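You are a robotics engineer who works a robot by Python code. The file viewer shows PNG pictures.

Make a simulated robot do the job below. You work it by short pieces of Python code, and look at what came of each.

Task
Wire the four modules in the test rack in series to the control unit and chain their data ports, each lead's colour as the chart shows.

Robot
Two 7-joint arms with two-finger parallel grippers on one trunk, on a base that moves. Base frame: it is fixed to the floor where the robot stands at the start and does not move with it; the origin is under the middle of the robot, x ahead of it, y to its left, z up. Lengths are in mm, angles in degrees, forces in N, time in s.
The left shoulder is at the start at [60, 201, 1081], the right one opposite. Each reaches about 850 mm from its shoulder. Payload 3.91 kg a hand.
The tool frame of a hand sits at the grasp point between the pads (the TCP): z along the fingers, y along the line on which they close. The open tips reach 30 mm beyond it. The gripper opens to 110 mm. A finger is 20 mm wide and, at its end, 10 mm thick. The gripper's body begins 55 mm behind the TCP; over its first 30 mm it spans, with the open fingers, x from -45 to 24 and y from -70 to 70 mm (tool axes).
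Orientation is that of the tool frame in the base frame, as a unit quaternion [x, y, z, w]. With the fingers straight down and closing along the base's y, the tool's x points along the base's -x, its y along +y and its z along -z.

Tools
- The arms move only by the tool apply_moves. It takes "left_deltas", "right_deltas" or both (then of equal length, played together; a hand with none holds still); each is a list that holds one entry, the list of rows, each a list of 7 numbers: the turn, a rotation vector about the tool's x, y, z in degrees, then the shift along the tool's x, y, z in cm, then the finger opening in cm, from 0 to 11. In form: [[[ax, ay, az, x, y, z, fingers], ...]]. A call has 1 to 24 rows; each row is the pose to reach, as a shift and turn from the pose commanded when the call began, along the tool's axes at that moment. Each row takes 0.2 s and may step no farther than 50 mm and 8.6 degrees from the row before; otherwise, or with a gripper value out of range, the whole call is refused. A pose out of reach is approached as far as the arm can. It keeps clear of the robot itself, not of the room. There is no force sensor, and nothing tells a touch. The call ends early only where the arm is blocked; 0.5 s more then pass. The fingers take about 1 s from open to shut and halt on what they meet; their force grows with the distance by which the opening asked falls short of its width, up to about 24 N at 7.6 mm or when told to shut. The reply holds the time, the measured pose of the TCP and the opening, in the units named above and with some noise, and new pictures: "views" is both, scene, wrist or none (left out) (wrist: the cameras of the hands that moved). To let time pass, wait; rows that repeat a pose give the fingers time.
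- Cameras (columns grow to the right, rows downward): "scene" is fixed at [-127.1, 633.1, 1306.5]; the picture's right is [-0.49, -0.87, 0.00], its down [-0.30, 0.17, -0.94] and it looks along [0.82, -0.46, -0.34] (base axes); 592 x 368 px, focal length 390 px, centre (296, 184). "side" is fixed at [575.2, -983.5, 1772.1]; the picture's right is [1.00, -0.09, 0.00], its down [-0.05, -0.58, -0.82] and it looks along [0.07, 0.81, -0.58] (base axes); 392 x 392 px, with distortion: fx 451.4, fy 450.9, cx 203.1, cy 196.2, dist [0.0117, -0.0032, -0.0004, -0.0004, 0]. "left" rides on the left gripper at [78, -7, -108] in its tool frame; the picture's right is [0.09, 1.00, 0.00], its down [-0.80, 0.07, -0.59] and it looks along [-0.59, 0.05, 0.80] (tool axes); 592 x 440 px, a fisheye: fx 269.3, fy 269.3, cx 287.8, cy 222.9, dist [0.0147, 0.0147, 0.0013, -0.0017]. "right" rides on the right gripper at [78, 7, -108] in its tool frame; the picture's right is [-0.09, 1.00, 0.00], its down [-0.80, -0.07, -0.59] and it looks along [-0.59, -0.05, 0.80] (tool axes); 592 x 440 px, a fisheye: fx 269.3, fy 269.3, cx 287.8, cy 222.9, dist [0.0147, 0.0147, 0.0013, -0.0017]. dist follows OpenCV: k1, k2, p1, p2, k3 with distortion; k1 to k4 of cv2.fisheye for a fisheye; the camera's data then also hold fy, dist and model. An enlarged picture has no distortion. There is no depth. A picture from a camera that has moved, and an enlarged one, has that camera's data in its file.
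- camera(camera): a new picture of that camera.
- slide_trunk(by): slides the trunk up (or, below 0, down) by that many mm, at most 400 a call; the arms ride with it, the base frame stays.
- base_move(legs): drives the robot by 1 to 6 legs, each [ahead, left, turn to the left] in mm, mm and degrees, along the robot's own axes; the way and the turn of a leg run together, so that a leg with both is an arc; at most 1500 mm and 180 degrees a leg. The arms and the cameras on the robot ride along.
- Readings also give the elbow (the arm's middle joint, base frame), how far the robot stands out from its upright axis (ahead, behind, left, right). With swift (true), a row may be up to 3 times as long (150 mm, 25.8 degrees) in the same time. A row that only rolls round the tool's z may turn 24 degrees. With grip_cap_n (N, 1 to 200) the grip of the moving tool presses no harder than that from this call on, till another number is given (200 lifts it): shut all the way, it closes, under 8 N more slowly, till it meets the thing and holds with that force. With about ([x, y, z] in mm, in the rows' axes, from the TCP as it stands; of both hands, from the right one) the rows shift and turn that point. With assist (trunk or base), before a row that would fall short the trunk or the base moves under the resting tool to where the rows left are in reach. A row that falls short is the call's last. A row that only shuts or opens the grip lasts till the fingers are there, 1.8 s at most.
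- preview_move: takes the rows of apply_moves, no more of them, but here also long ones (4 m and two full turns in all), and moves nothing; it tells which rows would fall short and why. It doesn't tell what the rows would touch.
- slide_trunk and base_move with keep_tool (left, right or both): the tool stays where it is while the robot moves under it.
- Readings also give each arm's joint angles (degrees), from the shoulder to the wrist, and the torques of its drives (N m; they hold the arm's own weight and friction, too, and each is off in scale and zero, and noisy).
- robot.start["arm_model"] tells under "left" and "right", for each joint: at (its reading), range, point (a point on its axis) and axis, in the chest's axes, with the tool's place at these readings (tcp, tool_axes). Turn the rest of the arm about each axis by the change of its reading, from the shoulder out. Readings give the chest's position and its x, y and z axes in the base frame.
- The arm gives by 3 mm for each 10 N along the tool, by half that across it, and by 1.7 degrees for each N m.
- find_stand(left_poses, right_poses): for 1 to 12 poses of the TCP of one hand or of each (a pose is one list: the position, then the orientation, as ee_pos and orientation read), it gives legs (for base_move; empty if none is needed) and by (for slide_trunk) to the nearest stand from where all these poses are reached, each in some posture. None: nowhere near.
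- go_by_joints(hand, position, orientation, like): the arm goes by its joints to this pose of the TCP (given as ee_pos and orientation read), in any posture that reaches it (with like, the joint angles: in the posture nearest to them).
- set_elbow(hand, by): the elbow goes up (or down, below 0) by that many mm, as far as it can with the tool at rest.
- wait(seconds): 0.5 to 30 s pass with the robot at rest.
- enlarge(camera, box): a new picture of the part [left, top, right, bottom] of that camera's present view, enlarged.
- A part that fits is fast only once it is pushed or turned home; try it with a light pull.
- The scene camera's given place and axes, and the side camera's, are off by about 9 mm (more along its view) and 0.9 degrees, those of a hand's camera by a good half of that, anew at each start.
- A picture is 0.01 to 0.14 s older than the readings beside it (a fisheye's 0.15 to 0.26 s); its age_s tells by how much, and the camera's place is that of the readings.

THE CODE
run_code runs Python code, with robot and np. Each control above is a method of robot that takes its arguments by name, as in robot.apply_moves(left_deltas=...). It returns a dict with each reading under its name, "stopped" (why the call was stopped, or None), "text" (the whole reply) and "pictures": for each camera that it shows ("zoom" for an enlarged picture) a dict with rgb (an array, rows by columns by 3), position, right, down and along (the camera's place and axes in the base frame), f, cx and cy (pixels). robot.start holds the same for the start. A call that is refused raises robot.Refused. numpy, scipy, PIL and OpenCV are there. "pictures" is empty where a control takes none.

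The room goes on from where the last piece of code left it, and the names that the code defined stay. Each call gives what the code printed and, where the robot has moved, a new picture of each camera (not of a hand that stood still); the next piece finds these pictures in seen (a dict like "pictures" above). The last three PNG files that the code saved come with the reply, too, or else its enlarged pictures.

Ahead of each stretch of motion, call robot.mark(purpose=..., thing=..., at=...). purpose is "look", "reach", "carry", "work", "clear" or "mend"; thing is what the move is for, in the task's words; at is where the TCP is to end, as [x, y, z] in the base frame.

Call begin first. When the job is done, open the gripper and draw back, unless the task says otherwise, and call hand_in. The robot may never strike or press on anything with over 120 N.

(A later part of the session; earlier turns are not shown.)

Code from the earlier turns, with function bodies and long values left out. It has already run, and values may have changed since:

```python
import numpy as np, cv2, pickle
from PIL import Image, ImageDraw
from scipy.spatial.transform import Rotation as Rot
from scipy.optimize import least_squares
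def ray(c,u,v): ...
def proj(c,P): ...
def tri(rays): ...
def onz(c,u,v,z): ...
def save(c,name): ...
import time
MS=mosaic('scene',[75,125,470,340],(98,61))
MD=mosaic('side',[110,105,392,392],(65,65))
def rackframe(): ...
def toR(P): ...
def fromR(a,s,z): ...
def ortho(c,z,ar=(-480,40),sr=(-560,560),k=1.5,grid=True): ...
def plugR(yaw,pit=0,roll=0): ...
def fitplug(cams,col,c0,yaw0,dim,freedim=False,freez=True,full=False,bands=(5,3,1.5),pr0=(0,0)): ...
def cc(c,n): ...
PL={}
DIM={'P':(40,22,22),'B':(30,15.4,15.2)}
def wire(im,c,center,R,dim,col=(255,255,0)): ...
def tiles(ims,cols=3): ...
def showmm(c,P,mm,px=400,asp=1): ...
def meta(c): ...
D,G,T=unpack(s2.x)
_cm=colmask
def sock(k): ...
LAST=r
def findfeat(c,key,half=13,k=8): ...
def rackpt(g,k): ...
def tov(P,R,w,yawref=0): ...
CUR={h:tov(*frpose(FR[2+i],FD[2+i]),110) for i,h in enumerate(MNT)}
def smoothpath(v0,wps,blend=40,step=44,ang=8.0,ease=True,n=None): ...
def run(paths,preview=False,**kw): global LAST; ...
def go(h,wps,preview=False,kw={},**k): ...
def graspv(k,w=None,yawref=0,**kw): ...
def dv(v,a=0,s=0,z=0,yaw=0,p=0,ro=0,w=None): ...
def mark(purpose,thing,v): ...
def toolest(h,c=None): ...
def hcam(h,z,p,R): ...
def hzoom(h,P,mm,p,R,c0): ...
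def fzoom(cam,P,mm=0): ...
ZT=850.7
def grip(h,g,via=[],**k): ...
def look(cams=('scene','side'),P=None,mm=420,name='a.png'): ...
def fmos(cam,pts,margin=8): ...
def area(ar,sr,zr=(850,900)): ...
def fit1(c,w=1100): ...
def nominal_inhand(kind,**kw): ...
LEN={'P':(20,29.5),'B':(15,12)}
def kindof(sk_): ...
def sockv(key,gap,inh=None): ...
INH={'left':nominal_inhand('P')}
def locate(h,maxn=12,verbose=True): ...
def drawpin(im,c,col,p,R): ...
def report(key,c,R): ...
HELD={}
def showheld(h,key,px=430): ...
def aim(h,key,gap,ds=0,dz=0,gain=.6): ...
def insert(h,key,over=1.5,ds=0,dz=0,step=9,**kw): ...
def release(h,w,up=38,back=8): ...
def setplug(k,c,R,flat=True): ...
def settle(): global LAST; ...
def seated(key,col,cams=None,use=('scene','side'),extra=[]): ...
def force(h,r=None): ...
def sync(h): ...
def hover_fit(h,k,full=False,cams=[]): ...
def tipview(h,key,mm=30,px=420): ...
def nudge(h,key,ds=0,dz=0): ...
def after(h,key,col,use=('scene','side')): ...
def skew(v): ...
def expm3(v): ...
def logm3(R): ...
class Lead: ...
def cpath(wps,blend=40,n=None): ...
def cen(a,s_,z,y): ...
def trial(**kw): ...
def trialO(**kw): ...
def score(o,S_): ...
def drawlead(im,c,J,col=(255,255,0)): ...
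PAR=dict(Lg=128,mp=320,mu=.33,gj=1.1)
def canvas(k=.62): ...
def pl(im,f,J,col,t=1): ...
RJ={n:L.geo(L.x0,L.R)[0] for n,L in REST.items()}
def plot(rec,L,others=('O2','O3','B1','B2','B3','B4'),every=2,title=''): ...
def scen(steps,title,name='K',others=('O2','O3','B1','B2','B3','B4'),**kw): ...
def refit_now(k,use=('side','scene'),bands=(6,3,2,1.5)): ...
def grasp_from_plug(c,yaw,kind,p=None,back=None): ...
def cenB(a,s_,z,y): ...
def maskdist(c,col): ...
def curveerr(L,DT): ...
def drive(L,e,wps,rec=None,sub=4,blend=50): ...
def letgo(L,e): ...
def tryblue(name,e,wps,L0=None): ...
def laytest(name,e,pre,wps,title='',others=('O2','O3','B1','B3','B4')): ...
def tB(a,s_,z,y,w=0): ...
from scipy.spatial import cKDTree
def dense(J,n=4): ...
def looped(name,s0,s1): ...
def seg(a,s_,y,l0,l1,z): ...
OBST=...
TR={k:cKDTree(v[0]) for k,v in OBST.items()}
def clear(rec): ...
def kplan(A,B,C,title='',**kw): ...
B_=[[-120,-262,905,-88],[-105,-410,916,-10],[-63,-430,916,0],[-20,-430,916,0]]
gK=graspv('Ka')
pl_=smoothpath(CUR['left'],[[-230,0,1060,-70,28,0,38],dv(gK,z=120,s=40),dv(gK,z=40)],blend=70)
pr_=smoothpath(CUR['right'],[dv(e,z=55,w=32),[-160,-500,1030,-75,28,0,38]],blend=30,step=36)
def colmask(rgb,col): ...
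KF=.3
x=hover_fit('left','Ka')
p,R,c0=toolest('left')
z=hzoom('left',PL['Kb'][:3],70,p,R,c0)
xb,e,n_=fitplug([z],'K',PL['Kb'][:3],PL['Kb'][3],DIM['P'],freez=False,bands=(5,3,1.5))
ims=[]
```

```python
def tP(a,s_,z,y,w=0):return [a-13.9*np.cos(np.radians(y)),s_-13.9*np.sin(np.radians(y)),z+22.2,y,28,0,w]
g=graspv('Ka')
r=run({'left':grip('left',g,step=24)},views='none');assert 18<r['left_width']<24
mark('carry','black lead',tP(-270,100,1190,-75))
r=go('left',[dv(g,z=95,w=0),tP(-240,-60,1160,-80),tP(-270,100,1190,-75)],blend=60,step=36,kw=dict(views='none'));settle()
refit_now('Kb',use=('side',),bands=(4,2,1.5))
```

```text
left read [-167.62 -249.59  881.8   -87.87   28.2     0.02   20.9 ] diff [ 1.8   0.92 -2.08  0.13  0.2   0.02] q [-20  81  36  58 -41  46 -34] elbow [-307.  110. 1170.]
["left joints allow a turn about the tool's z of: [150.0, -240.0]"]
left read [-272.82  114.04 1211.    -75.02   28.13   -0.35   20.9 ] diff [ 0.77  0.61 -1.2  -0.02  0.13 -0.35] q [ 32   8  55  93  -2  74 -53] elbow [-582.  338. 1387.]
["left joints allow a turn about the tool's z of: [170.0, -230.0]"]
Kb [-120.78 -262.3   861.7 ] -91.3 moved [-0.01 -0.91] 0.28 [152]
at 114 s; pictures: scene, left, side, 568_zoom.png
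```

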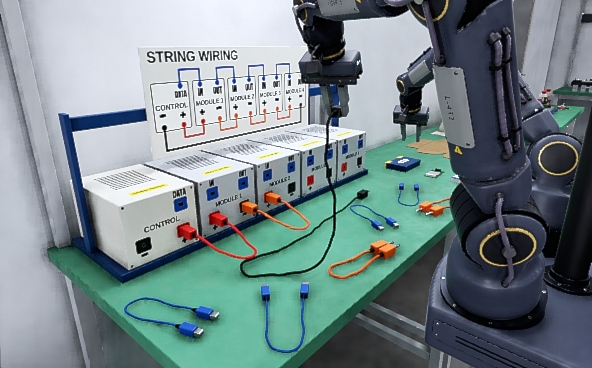

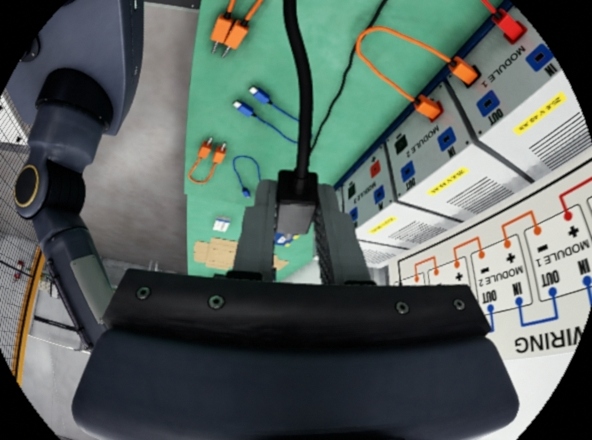

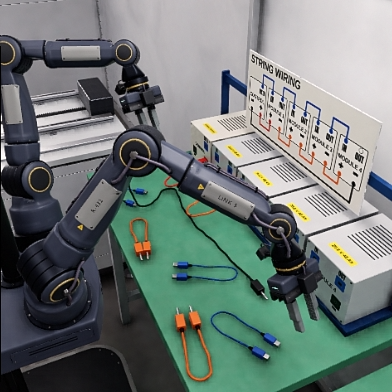

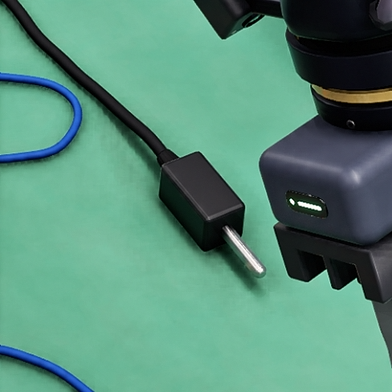

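```python
PL['Kb'][3]=-86.5+G[3];g=graspv('Kb')
p,R,c0=sync('right');CUR['right']=tov(p,R,38)
mark('reach','black lead',g)
r=go('right',[dv(g,z=95,s=-50),dv(g,z=36)],blend=60,kw=dict(views='none'));settle()
x=hover_fit('right','Kb')
```

```text
sync [ 0.99  0.47  0.58 -0.04  0.01  0.14]
right read [-120.81 -247.49  919.3   -86.76   27.93   -0.29   37.9 ] diff [ 0.82  1.03 -0.58 -0.26 -0.07 -0.29] q [-39  69 -61  80   8  52  85] elbow [-377.  -64. 1262.]
["right joints allow a turn about the tool's z of: [110.0, -300.0]"]
sync [ 0.37  0.11 -0.14 -0.08 -0.08 -0.24]
Kb shift [0.92 3.56 0.  ] -1.08 0.1832257613194459 [151]
at 117 s; pictures: scene, right, side, a.png
```

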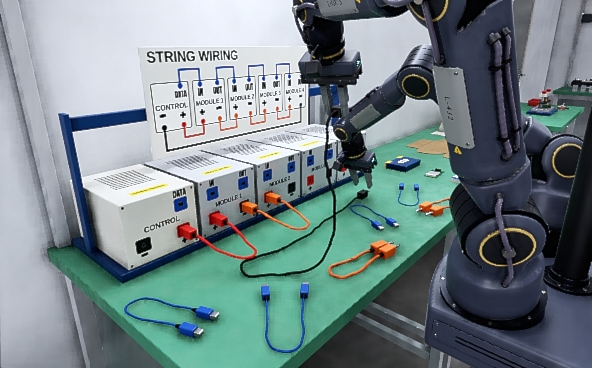

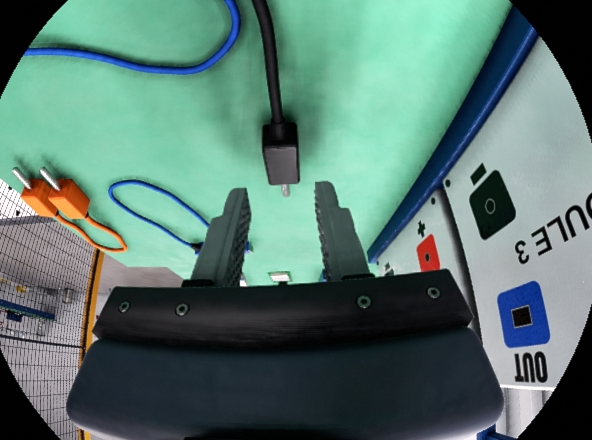

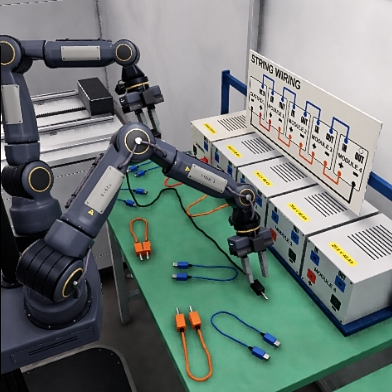

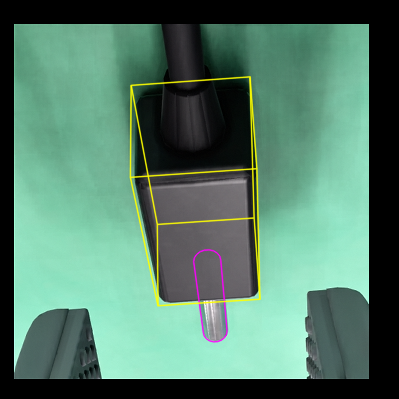

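```python
PL['Kb']=x.copy();PL['Kb'][:3]+=-1.2*rackframe()[1];g=graspv('Kb')
r=run({'right':grip('right',g,step=22)},views='none');assert 18<r['right_width']<24
INH['right']=nominal_inhand('P');v=sockv('4-',12)
mark('carry','black lead',v)
r=go('right',[dv(g,z=42,s=-8,w=0),tP(-105,-410,916,-12),v],blend=45,step=30,kw=dict(views='none'));settle()
def measure_nofit(h,col,key,use=('scene','side')):
    p,R,c0,ob=locate(h);ci,Ri=INH[h];c=p+R@ci;Rp=R@Ri;mid=c+Rp[:,0]*12
    cams=[hzoom(h,c+Rp[:,0]*8,62,p,R,c0)]+[fzoom(n,mid) for n in use];report(key,c,Rp)
    HELD[h]=dict(p=p,R=R,c=c,Rp=Rp,cams=cams,col=col,ob=ob);showheld(h,key);tipview(h,key)
measure_nofit('right','K','4-')
```

```text
right read [-121.06 -247.3   884.9   -87.51   28.06    0.12   21.1 ] diff [-0.61 -1.14  1.02  0.06  0.06  0.12] q [-37  73 -59  80  10  48  88] elbow [-367.  -55. 1243.]
["right joints allow a turn about the tool's z of: [110.0, -300.0]"]
right read [ -78.36 -431.64  937.8    -0.26   28.      0.21   21.2 ] diff [-3.06 -1.74 -0.19 -0.26 -0.    0.21] q [ 24  40   0  78 -10  29 -21] elbow [-428. -376. 1298.]
["right joints allow a turn about the tool's z of: [240.0, -180.0]"]
locate ['4-', '4+', '4BL', '3BR', '3-'] shift [-1.37 -2.97 -0.75 -0.27 -0.04  0.15] rms 0.52
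4-: tip a,s,z [-13.39  -3.21  -0.79]  yaw -0.27 nose-down 0.04 roll 0.15
at 123 s; pictures: scene, right, side, a.png, c.png
```

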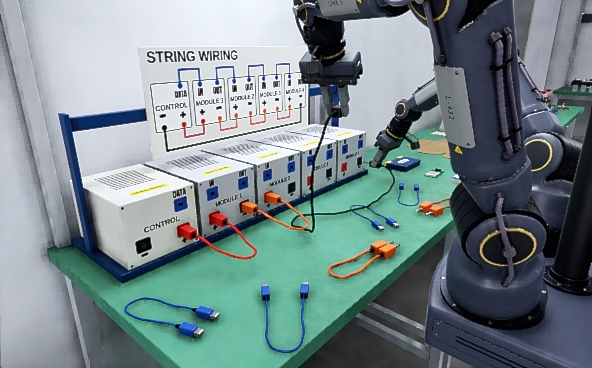

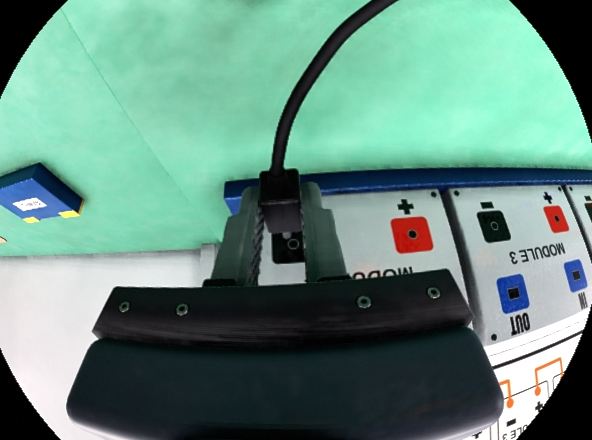

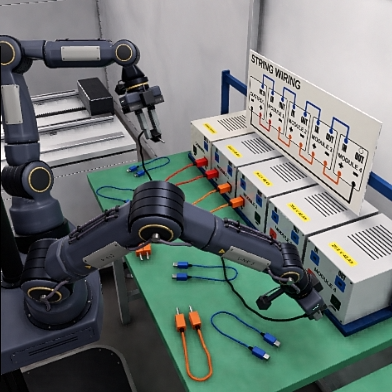

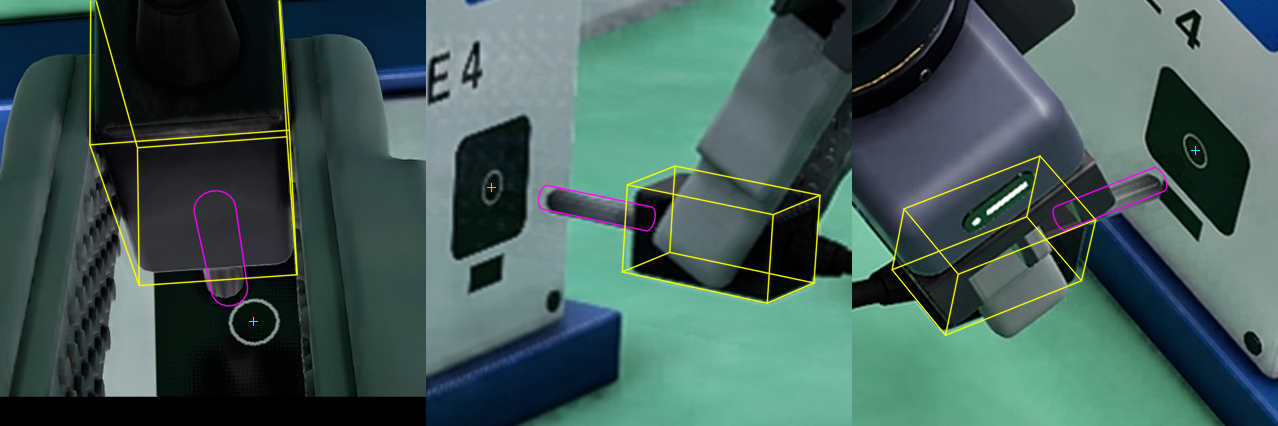

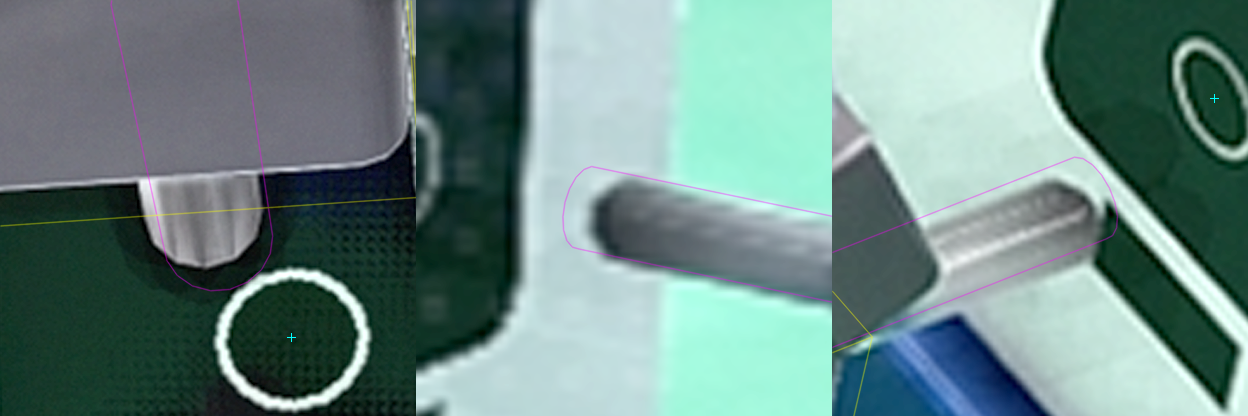

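```python
def tipfix(h,key,dpx,along=True):
    H=HELD[h];L=sum(LEN[kindof(key)]);tip=H['c']+H['Rp'][:,0]*L;n,l=rackframe();B=np.array([n,l,[0,0,1.]]).T
    def f(x):return np.concatenate([(proj(w,tip+B@x)[0]-proj(w,tip)[0]-np.array(d))*np.linalg.norm(tip-w['position'])/w['f'] for w,d in zip(H['tv'],dpx) if d is not None]+[x*np.array([.15,.03,.03])])
    s=least_squares(f,np.zeros(3));print('tip offset',s.x,'res',s.fun[:-3])
    H['c']=H['c']+n*s.x[0]+l*s.x[1]*.5+np.array([0,0,s.x[2]*.5]);nudge(h,key,s.x[1]*.5,s.x[2]*.5)
tipfix('right','4-',[(-11,-20),(12,9),(-5,15)])
r=insert('right','4-',over=7.5,views='none');print(LAST['right_joint torques']);settle()
def after(h,key,col,use=('scene','side'),fit=True):
    p,R,c0,ob=locate(h);ci,Ri=INH[h];c=p+R@ci;Rp=R@Ri;report(key,c,Rp)
    HELD[h].update(p=p,R=R,c=c,Rp=Rp,c0=c0);ims=[];n,l=rackframe();cs=sock(key)-n*LEN[kindof(key)][0]
    for z in [hzoom(h,cs,60,p,R,c0)]+[fzoom(u,cs) for u in use]:
        w=showmm(z,cs,55 if col=='B' else 70,380);im=w['rgb'].astype(np.float32);im=(255*np.clip(im/np.percentile(im,99.5),0,1)**.75).astype(np.uint8)
        wire(im,w,cs,plugR(G[3]),DIM['B' if col=='B' else 'P']);ims.append(im[:376,:376])
    Image.fromarray(tiles(ims,len(ims))).save('b.png')
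after('right','4-','K')
```

```text
tip offset [-0.71 -0.51 -0.76] res [-0.    0.15 -0.01  0.11 -0.02  0.04]
4-: tip a,s,z [-14.1   -3.73  -1.55]  yaw -0.57 nose-down 0.48 roll 0.15
right read [ -33.06 -429.32  939.5     0.16   27.55   -0.42   21.  ] diff [-7.38  0.19  1.02  0.09 -0.7  -0.57] q [ 21  47   0  66 -11  35 -20] elbow [-395. -364. 1268.]
["right joints allow a turn about the tool's z of: [230.0, -180.0]"]
[-14.25, -22.38, 6.91, -10.96, 1.02, -2.36, -0.1]
locate ['4+', '4BR', '4BL', '3BR', '3-'] shift [-6.74 -0.2   0.22  0.08 -0.63 -0.43] rms 0.66
4-: tip a,s,z [30.01 -0.28 -0.46]  yaw -0.15 nose-down 0.82 roll -0.28
at 126 s; pictures: scene, right, side, b.png
```

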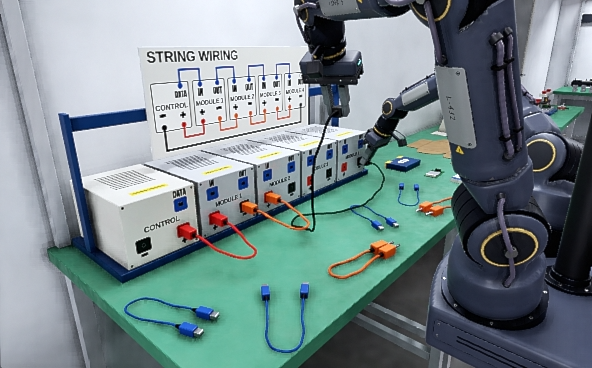

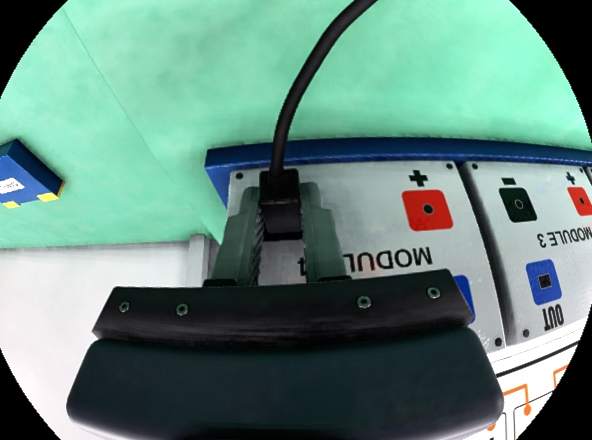

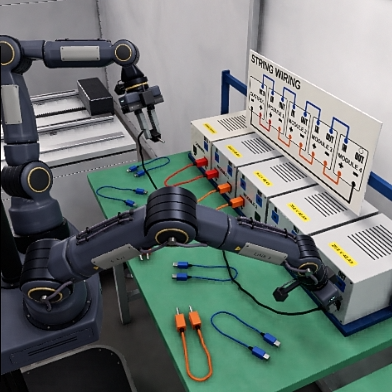

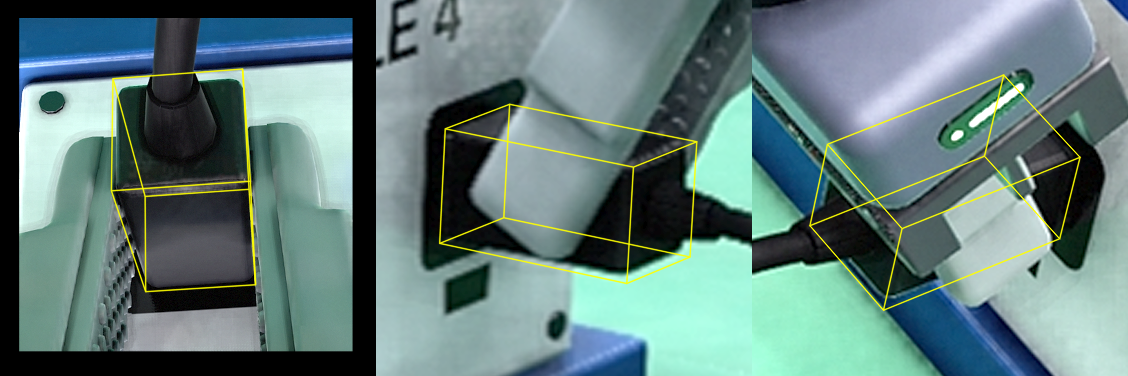

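```python
look(P=fromR(-170,70,900),mm=260)
```

```text
at 126 s; pictures: a.png
```

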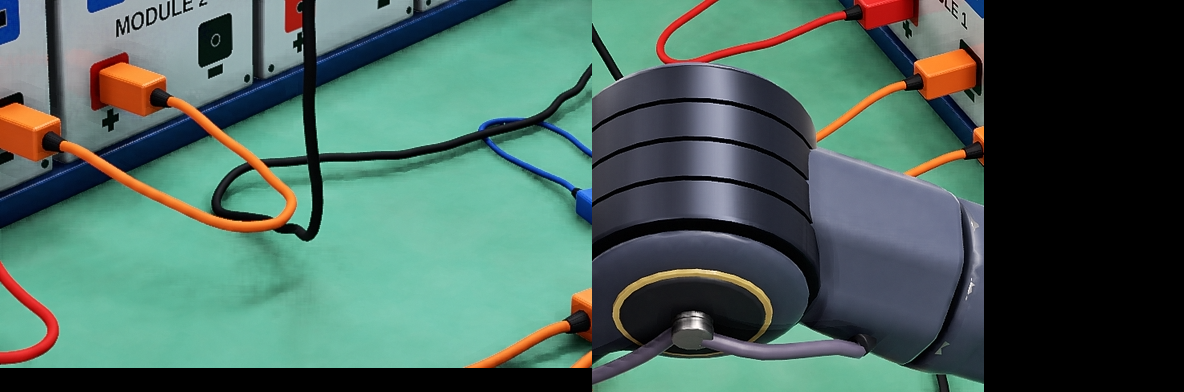

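```python
pre,o,u=release('right',38,up=50)
pr_=np.vstack([pre,smoothpath(o,[u,[-200,-420,1050,35,28,0,38],[-340,-370,1030,95,28,0,38]],blend=[25,70])])
p,R,c0=sync('left');CUR['left']=tov(p,R,0);INH['left']=nominal_inhand('P');v=sockv('0-',12)
pl_=smoothpath(CUR['left'],[tP(-215,270,1135,-30),tP(-135,420,1020,0),dv(v,a=-14,z=8),v],blend=[60,60,15],step=30)
print(len(pl_),len(pr_));mark('carry','black lead',v)
r=run({'left':pl_,'right':pr_},views='none');settle()
measure_nofit('left','K','0-')
```

```text
sync [-0.3  -0.23 -0.81 -0.13  0.05 -0.18]
19 17
left read [-76.47 431.99 936.5    0.16  28.1   -0.03  20.9 ] diff [-1.18  2.09 -1.49  0.16  0.1  -0.03] q [ 38  41  22  78 -36  32  -5] elbow [-444.  417. 1272.]
right read [-341.61 -367.4  1029.5    94.98   27.96   -0.14   37.9 ] diff [-1.61  2.6  -0.5  -0.02 -0.04 -0.14] q [  57   12   26  102    0   73 -126] elbow [-585. -373. 1371.]
["left joints allow a turn about the tool's z of: [180.0, -240.0]", "right joints allow a turn about the tool's z of: [300.0, -50.0]"]
locate ['0BR'] shift [ 0.02  2.08 -0.66  0.21  0.11  0.03] rms 0.22
0-: tip a,s,z [-11.94   2.32  -0.54]  yaw 0.21 nose-down -0.11 roll 0.03
at 131 s; pictures: scene, right, left, side, a.png, c.png
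```

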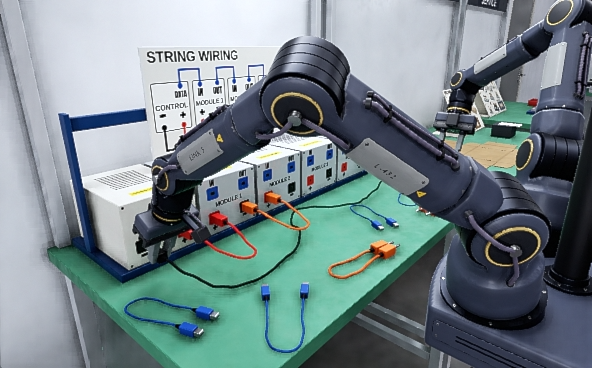

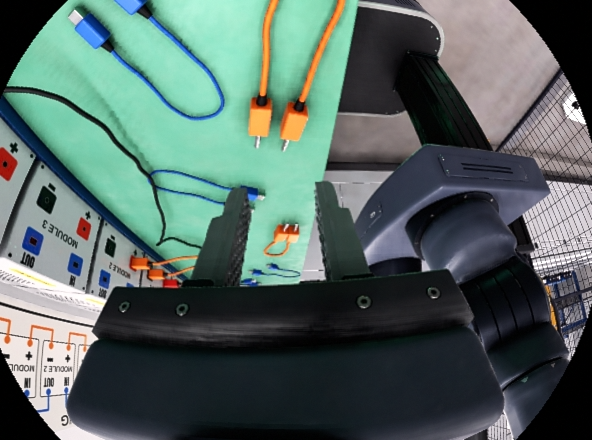

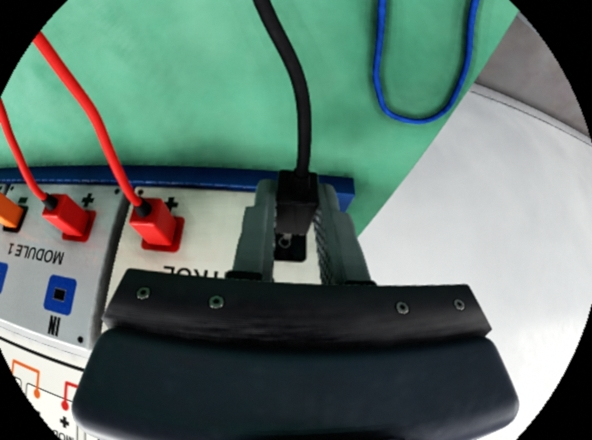

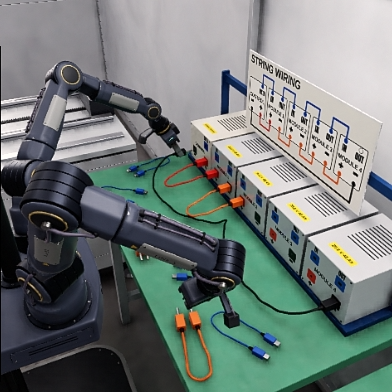

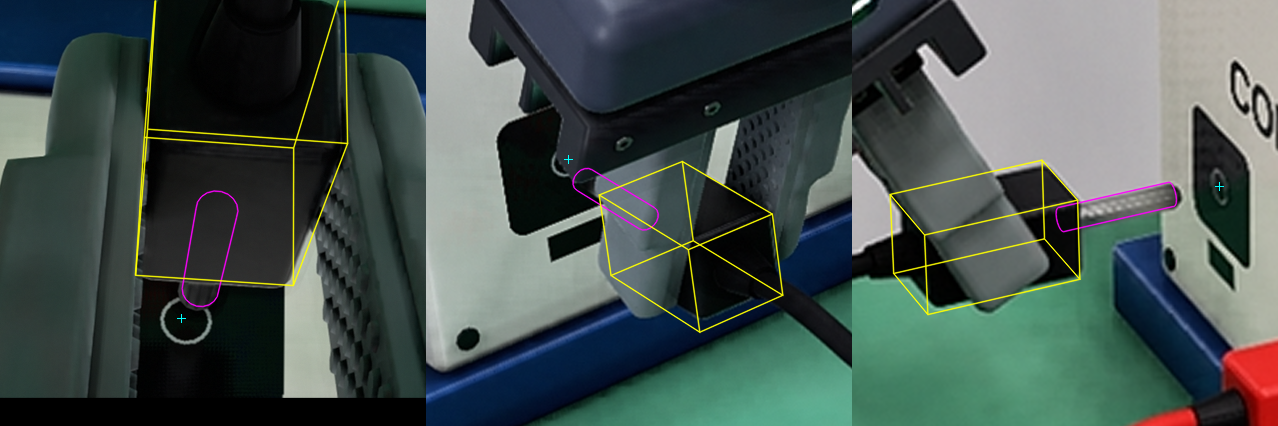

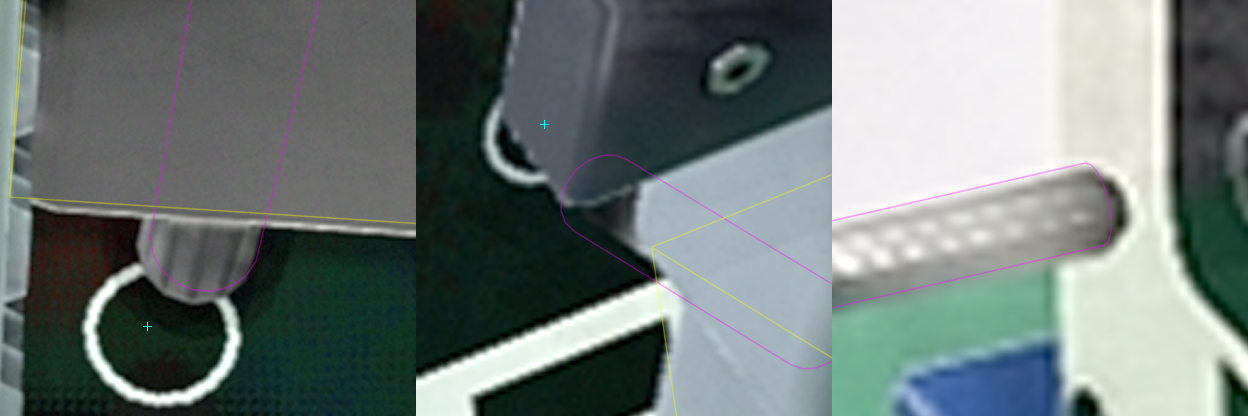

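```python
def relocate(h,key,ringpx,extra=[]):
    H=HELD[h];p,R=H['p'],H['R'];w=H['tv'][0];ob=list(H['ob'])+[(key,meta(w),np.array(ringpx,float),18.)]+extra
    tp=lambda x:(p+x[:3],Rot.from_rotvec(np.radians(x[3:])).as_matrix()@R)
    f=lambda x:np.concatenate([(proj(hcam(h,z,*tp(x)),rackpt(G,k_))[0]-uv)/(k*.15) for k_,z,uv,k in ob]+[x/np.array([1,1,1,.12,.12,.12])])
    s=least_squares(f,np.zeros(6),loss='soft_l1');p2,R2=tp(s.x);print('relocate',toR(p2)-toR(p),s.x[3:],s.fun[:-6])
    ci,Ri=INH[h];H.update(p=p2,R=R2,c=p2+R2@ci,Rp=R2@Ri);H['cams'][0]=hcam(h,H['cams'][0],p2,R2);report(key,H['c'],H['Rp']);tipview(h,key)
relocate('left','0-',(162,334))
for cn,M in(('side',MD),('scene',MS)):
    c=cc(M,cn);uv,sc_,_=findfeat(c,'0-');print(cn,uv-proj(c,sock('0-'))[0],sc_)
```

```text
relocate [ 1.21 -0.82 -0.86] [-0.03 -0.01  0.03] [ 0.12  0.25 -0.23 -0.32]
0-: tip a,s,z [-10.73   1.52  -1.4 ]  yaw 0.24 nose-down -0.11 roll -0.01
side [0.03 0.05] 0.744326114654541
scene [-0.09  0.03] 0.9265848994255066
at 131 s; pictures: c.png
```

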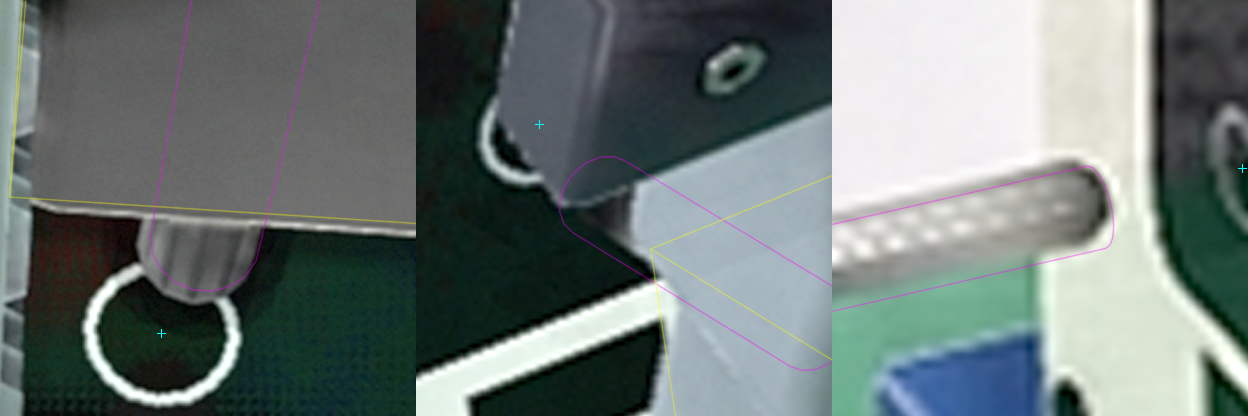

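```python
tipfix('left','0-',[(-9,14),(4,-8),(3,-5)])
r=insert('left','0-',over=7.5,views='none');print(LAST['left_joint torques']);settle()
after('left','0-','K')
```

```text
tip offset [ 0.07 -0.41  0.62] res [ 0.05 -0.19 -0.02 -0.17  0.   -0.02]
0-: tip a,s,z [-10.66   1.11  -0.78]  yaw 0.00 nose-down -0.47 roll -0.01
left read [-35.65 431.36 937.1    0.33  27.12  -0.14  20.9 ] diff [-9.35  1.31 -0.46  0.09 -0.71 -0.13] q [ 34  48  21  66 -35  39  -6] elbow [-415.  408. 1247.]
["left joints allow a turn about the tool's z of: [180.0, -220.0]"]
[-11.18, -19.7, 7.78, -9.67, 0.11, -3.67, 0.0]
locate ['0BL', '1BL'] shift [-7.03  0.24 -0.38 -0.01 -0.59 -0.1 ] rms 0.41
0-: tip a,s,z [29.74  0.19 -1.03]  yaw -0.01 nose-down 0.40 roll -0.10
at 134 s; pictures: scene, left, side, b.png
```

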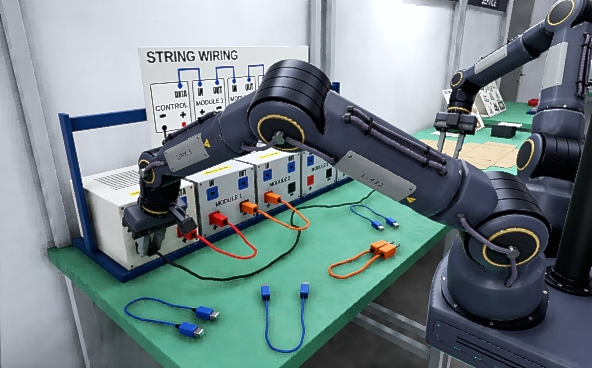

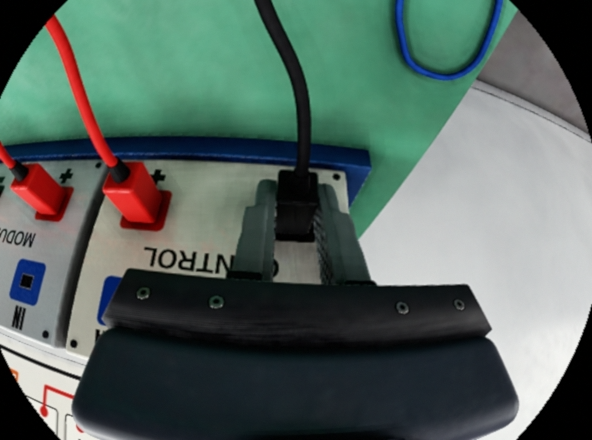

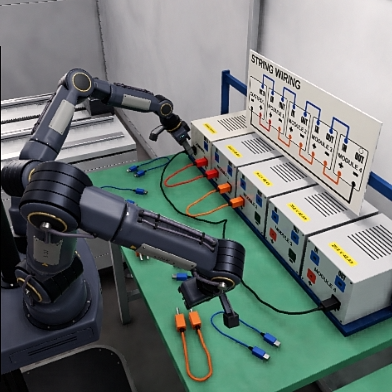

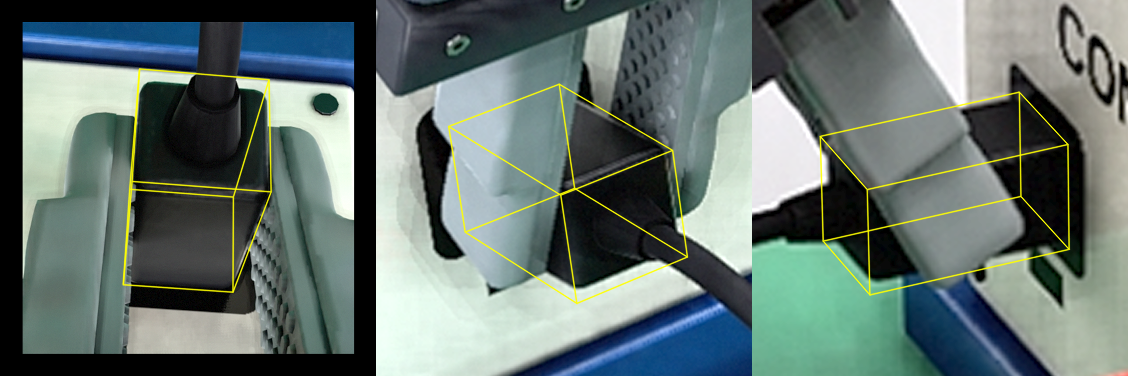

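```python
p,R,c0=sync('right');hc=hcam('right',c0,p,R)
m1=fmos('scene',area((-400,-30),(-300,200),(850,870)))
m2=fmos('side',area((-400,-30),(-520,-230),(850,870)))
Image.fromarray(np.hstack([ortho(m1,855,(-430,10),(-330,330),1.25),ortho(m2,855,(-430,10),(-540,-130),1.25)])).save('a.png')
for k in('O3a','O3b'):
    z=hzoom('right',PL[k][:3],80,p,R,c0);x,e,n_=fitplug([z,fzoom('side',PL[k][:3])],'O',PL[k][:3],PL[k][3],DIM['P'],freez=False,bands=(5,3,1.5));print(k,toR(x[:3]),x[3]-G[3],e,n_);PL[k]=x
P=fromR(-340,5,862);z=showmm(fzoom('scene',P),P,130,500);z2=hzoom('right',P,110,p,R,c0);z2=showmm(z2,P,130,500)
Image.fromarray(tiles([z['rgb'],z2['rgb']],2)).save('b.png')
```

```text
sync [-0.76  1.07  0.32 -0.01 -0.07 -0.19]
O3a [-334.43 -284.65  861.7 ] 107.43381699868749 0.7297095933214877 [264, 122]
O3b [-295.95 -298.01  861.7 ] 92.6575403063286 0.13753494621429094 [212, 83]
at 134 s; pictures: a.png, b.png
```

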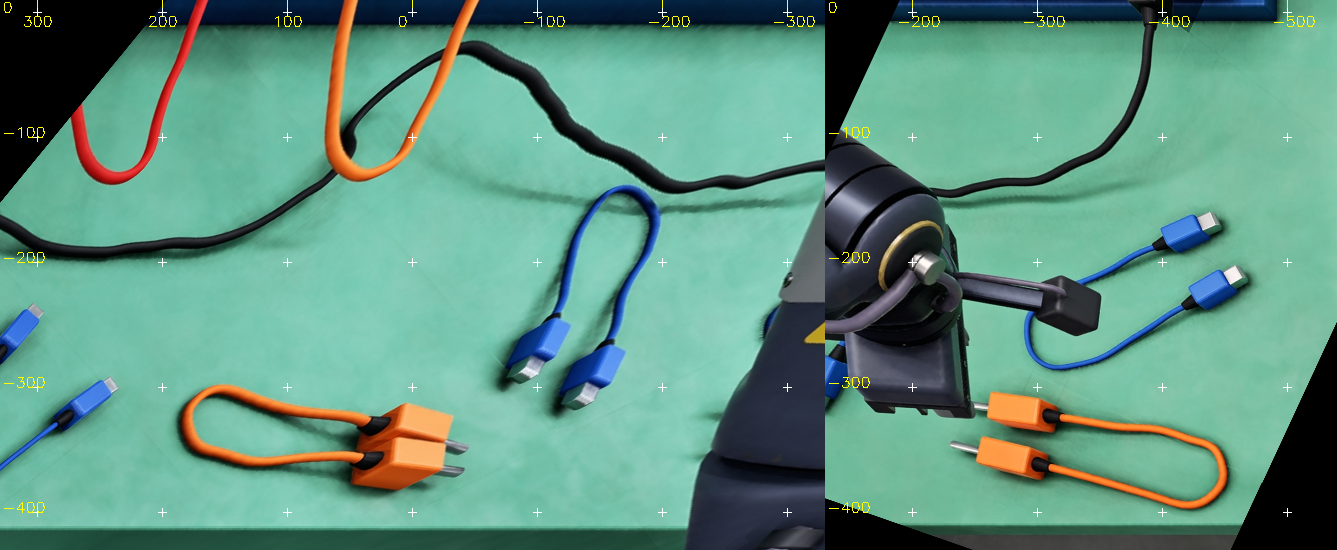

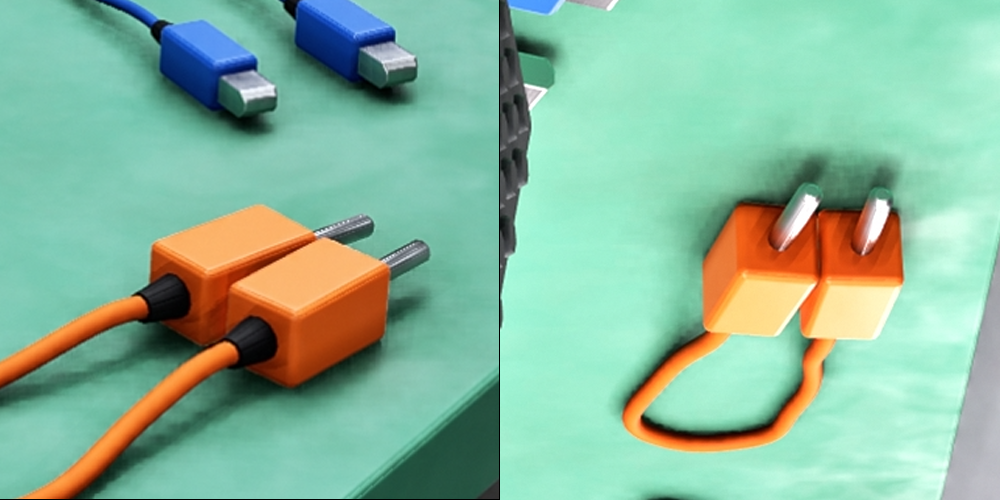

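```python
def raycurve(c1,uvs,c2,col,zr=(852,940)):
    d2=maskdist(c2,col);out=[]
    for uv in uvs:
        zs=np.arange(*zr,.5);o,d=ray(c1,*uv);Pz=o+d*((zs-o[2])/d[2])[:,None];q=proj(c2,Pz).round().astype(int)
        ok=(q>=0).all(1)&(q<np.array(d2.shape[::-1])).all(1);e=np.full(len(zs),99.);e[ok]=d2[q[ok,1],q[ok,0]]
        out.append(toR(Pz[e<=e.min()+.1].mean(0)) if e.min()<3 else np.full(3,np.nan))
    return np.array(out)
za=hzoom('right',fromR(-130,-60,880),330,p,R,c0);za=fit1(showmm(za,fromR(-130,-60,880),420,700),700)
zb=fit1(showmm(m1,fromR(-130,-60,880),380,700,.6),700)
zc=showmm(fzoom('side',fromR(-120,0,880),230),fromR(-120,0,880),230,500)
save(za,'a.png');save(zb,'b.png');save(zc,'c.png')
```

```text
at 134 s; pictures: a.png, b.png, c.png
```

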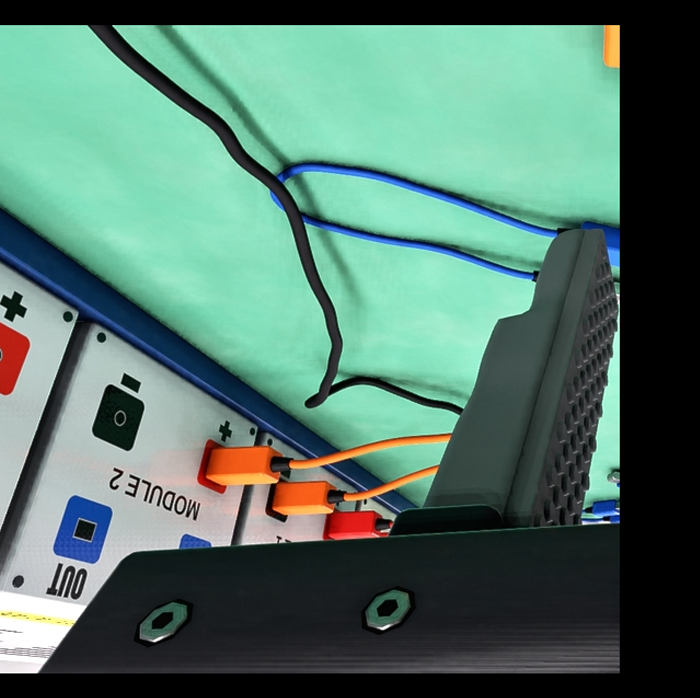

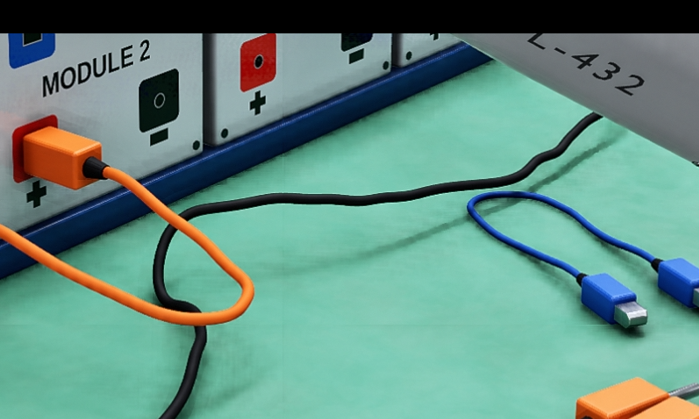

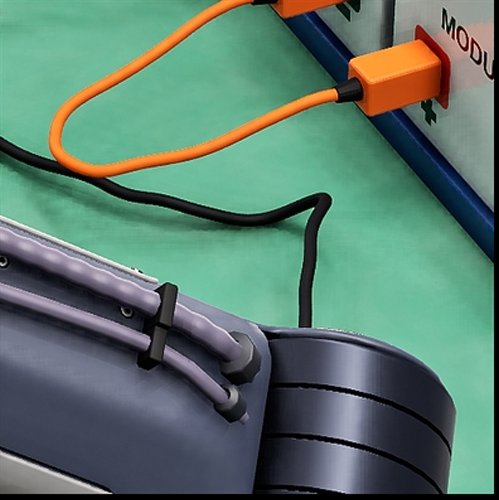

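```python
za2=dict(za);za2['rgb']=za['rgb'].copy();za2['rgb'][420:]=200;za2['rgb'][:25]=200;za2['rgb'][:,460:]=200
msk=np.tril(np.ones((700,700),bool),-1)
for y in range(za2['rgb'].shape[0]):za2['rgb'][y,:max(0,int((y-170)*1.22))]=200
KC=raycurve(zb,[(590,120),(555,150),(520,177),(470,185),(410,194),(350,200),(290,198),(230,205),(185,215),(165,240),(158,275),(170,300),(200,335)],za2,'K');print(KC.round())
print(toR(tri([ray(za,312,404),ray(zc,327,198),ray(zb,178,222)])[0]))
for k in('O3a',):
    x=PL[k].copy();x[:3]=fromR(-336,-284,861.7);x[3]=104+G[3]
    z=hzoom('right',x[:3],80,p,R,c0);x,e,n_=fitplug([z],'O',x[:3],x[3],DIM['P'],freez=False,bands=(8,5,3,1.5));print(k,toR(x[:3]),x[3]-G[3],e,n_);PL[k]=x
for k,g_ in(('O2a',(-350,14,-98)),('O2b',(-325,6,-108))):
    PL[k][:3]=fromR(g_[0],g_[1],861.7);PL[k][3]=g_[2]+G[3]
P=fromR(-340,5,862);zs_=showmm(fzoom('scene',P),P,130,500);zh_=showmm(hzoom('right',P,110,p,R,c0),P,130,500)
for nm,pts in(('a',[(232,287),(288,310),(388,265),(328,238)]),('b',[(152,250),(203,272),(314,233),(262,205)])):
    q=np.array([toR(onz(zs_,*uv,ZT+21.5)) for uv in pts]);c=q.mean(0);d=(q[2]+q[3]-q[0]-q[1])/2;print(nm,c,np.degrees(np.arctan2(d[1],d[0])),np.linalg.norm(d))
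    PL['O2'+nm][:3]=fromR(c[0],c[1],861.7);PL['O2'+nm][3]=np.degrees(np.arctan2(d[1],d[0]))+G[3]
ims=[]
for z in(zs_,zh_):
    im=z['rgb'].copy()
    for k in('O2a','O2b'):drawpin(im,z,'O',PL[k][:3],plugR(PL[k][3]))
    ims.append(im[:495,:495])
Image.fromarray(tiles(ims,2)).save('a.png')
```

```text
[[-161. -258.  883.]
 [-153. -233.  869.]
 [-149. -201.  861.]
 [-144. -156.  868.]
 [-154.  -80.  889.]
 [-137.  -49.  891.]
 [-109.  -33.  890.]
 [ -89.   -7.  888.]
 [ -74.   13.  885.]
 [ -72.   27.  875.]
 [ -75.   36.  859.]
 [ -94.   48.  854.]
 [-145.   83.  863.]]
[-72.49  17.25 882.84]
O3a [-340.29 -288.09  861.7 ] 92.32496896185432 0.5713606678982146 [179]
a [-366.69   23.88  872.2 ] -100.07935698529037 38.291719971530384
b [-342.88   19.99  872.2 ] -104.67500221414566 39.514399271412586
at 134 s; pictures: a.png
```

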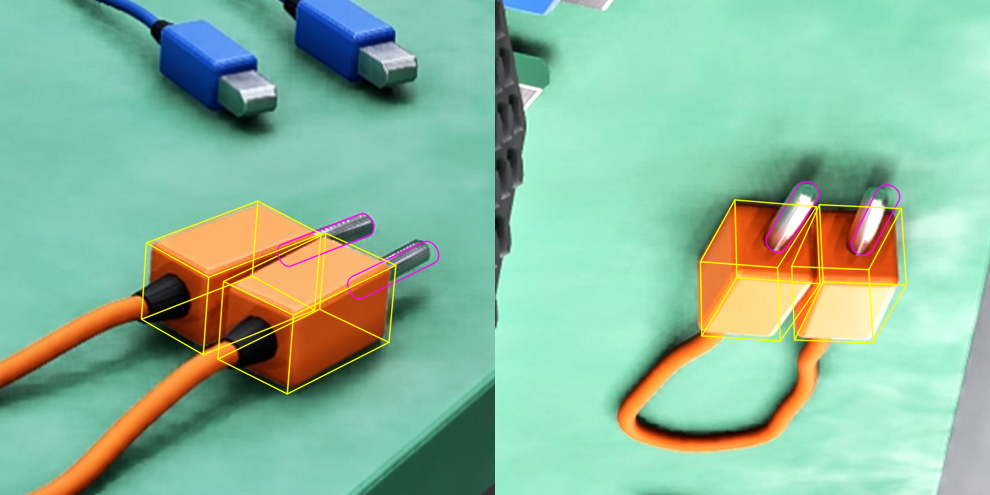

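```python
KB=dense(np.array([[-52,-430,915],[-95,-420,911],[-135,-385,903],[-158,-330,890],[-161,-270,875],[-152,-210,864],[-148,-156,868],[-148,-90,882],[-137,-49,890],[-109,-33,890],[-80,5,887],[-75,36,860],[-145,83,860],[-185,170,854],[-190,280,854]]),12)
KT=cKDTree(KB[:,:2])
def kfloor(X):
    d,i=KT.query(X[:,:2]);return np.where((d<13)&(X[:,2]>KB[i,2]-2),KB[i,2]+3,0)
VARP=[PAR,dict(Lg=120,mp=360,mu=.5,gj=.9),dict(Lg=138,mp=300,mu=.28,gj=1.3)]
def orange(name,e,pre,wps,title):
    for i,P_ in enumerate(VARP):
        L=Lead(name,**P_);L.floor=kfloor;L.relax(4);rec=[];drive(L,e,pre);h=L.state(1-e).round();drive(L,e,wps,rec=rec,sub=6)
        print(title,'hang',h,'->',L.state(1-e).round())
        if i==0:
            im=plot(rec,L,('B3',),every=1,title=title);pl(im,canvas()[1],KB,(0,0,0),1);ims.append(im)
ims=[];t=time.time()
pre=[[-336,-284,1000,104],[-300,-280,1215,70]]
orange('O3',0,pre+[[-30,-280,1215,0]],[[-30,-275,1150,0],[-65,-255,1030,0],[-75,-240,930,0],[-62,-240,916,0],[-20,-240,916,0]],'O3a-A')
orange('O3',0,pre+[[-60,-290,1215,0]],[[-60,-285,1150,0],[-85,-255,1030,0],[-85,-240,930,0],[-62,-240,916,0],[-20,-240,916,0]],'O3a-B')
pre=[[-294,12,1000,-96],[-280,-20,1215,-70]]
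orange('O2',1,pre+[[-30,-120,1215,0]],[[-30,-115,1150,0],[-65,-80,1030,0],[-75,-50,930,0],[-62,-50,916,0],[-20,-50,916,0]],'O2b-A')
orange('O2',1,pre+[[-60,-120,1215,0]],[[-60,-115,1150,0],[-85,-80,1030,0],[-85,-50,930,0],[-62,-50,916,0],[-20,-50,916,0]],'O2b-B')
Image.fromarray(tiles(ims,2)).save('a.png');print(time.time()-t)
```

```text
O3a-A hang [-113. -256.  939.  -68.   40.   83.] -> [-134. -290.  869.  -46.   19.   -0.]
O3a-A hang [-104. -250.  919.  -75.   44.   86.] -> [-124. -272.  862.  -42.    0.    3.]
O3a-A hang [-121. -266.  965.  -55.   35.   77.] -> [ -95. -302.  862.  -29.    0.    6.]
O3a-B hang [-143. -266.  939.  -68.   40.   83.] -> [-160. -282.  883.  -59.   14.   -3.]
O3a-B hang [-135. -261.  919.  -76.   44.   86.] -> [-131. -271.  872.  -64.   23.  -34.]
O3a-B hang [-151. -276.  965.  -55.   35.   77.] -> [-159. -295.  888.  -56.    6.    1.]
O2b-A hang [-109. -157.  998.  -24.   70.   58.] -> [-113. -157.  867.  -60.   17.    4.]
O2b-A hang [-111. -146.  977.  -27.   76.   65.] -> [-139. -137.  883.  -70.   21.    3.]
O2b-A hang [-102. -167. 1024.  -19.   64.   47.] -> [ -73. -154.  866.  -41.   14.    1.]
O2b-B hang [-139. -157.  998.  -24.   70.   58.] -> [-126. -162.  868.  -65.   17.    6.]
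O2b-B hang [-141. -146.  977.  -27.   76.   65.] -> [-139. -143.  879.  -78.  -15.   29.]
O2b-B hang [-132. -167. 1024.  -19.   64.   47.] -> [-108. -166.  866.  -59.   16.    1.]
34.45852208137512
at 134 s; pictures: a.png
```

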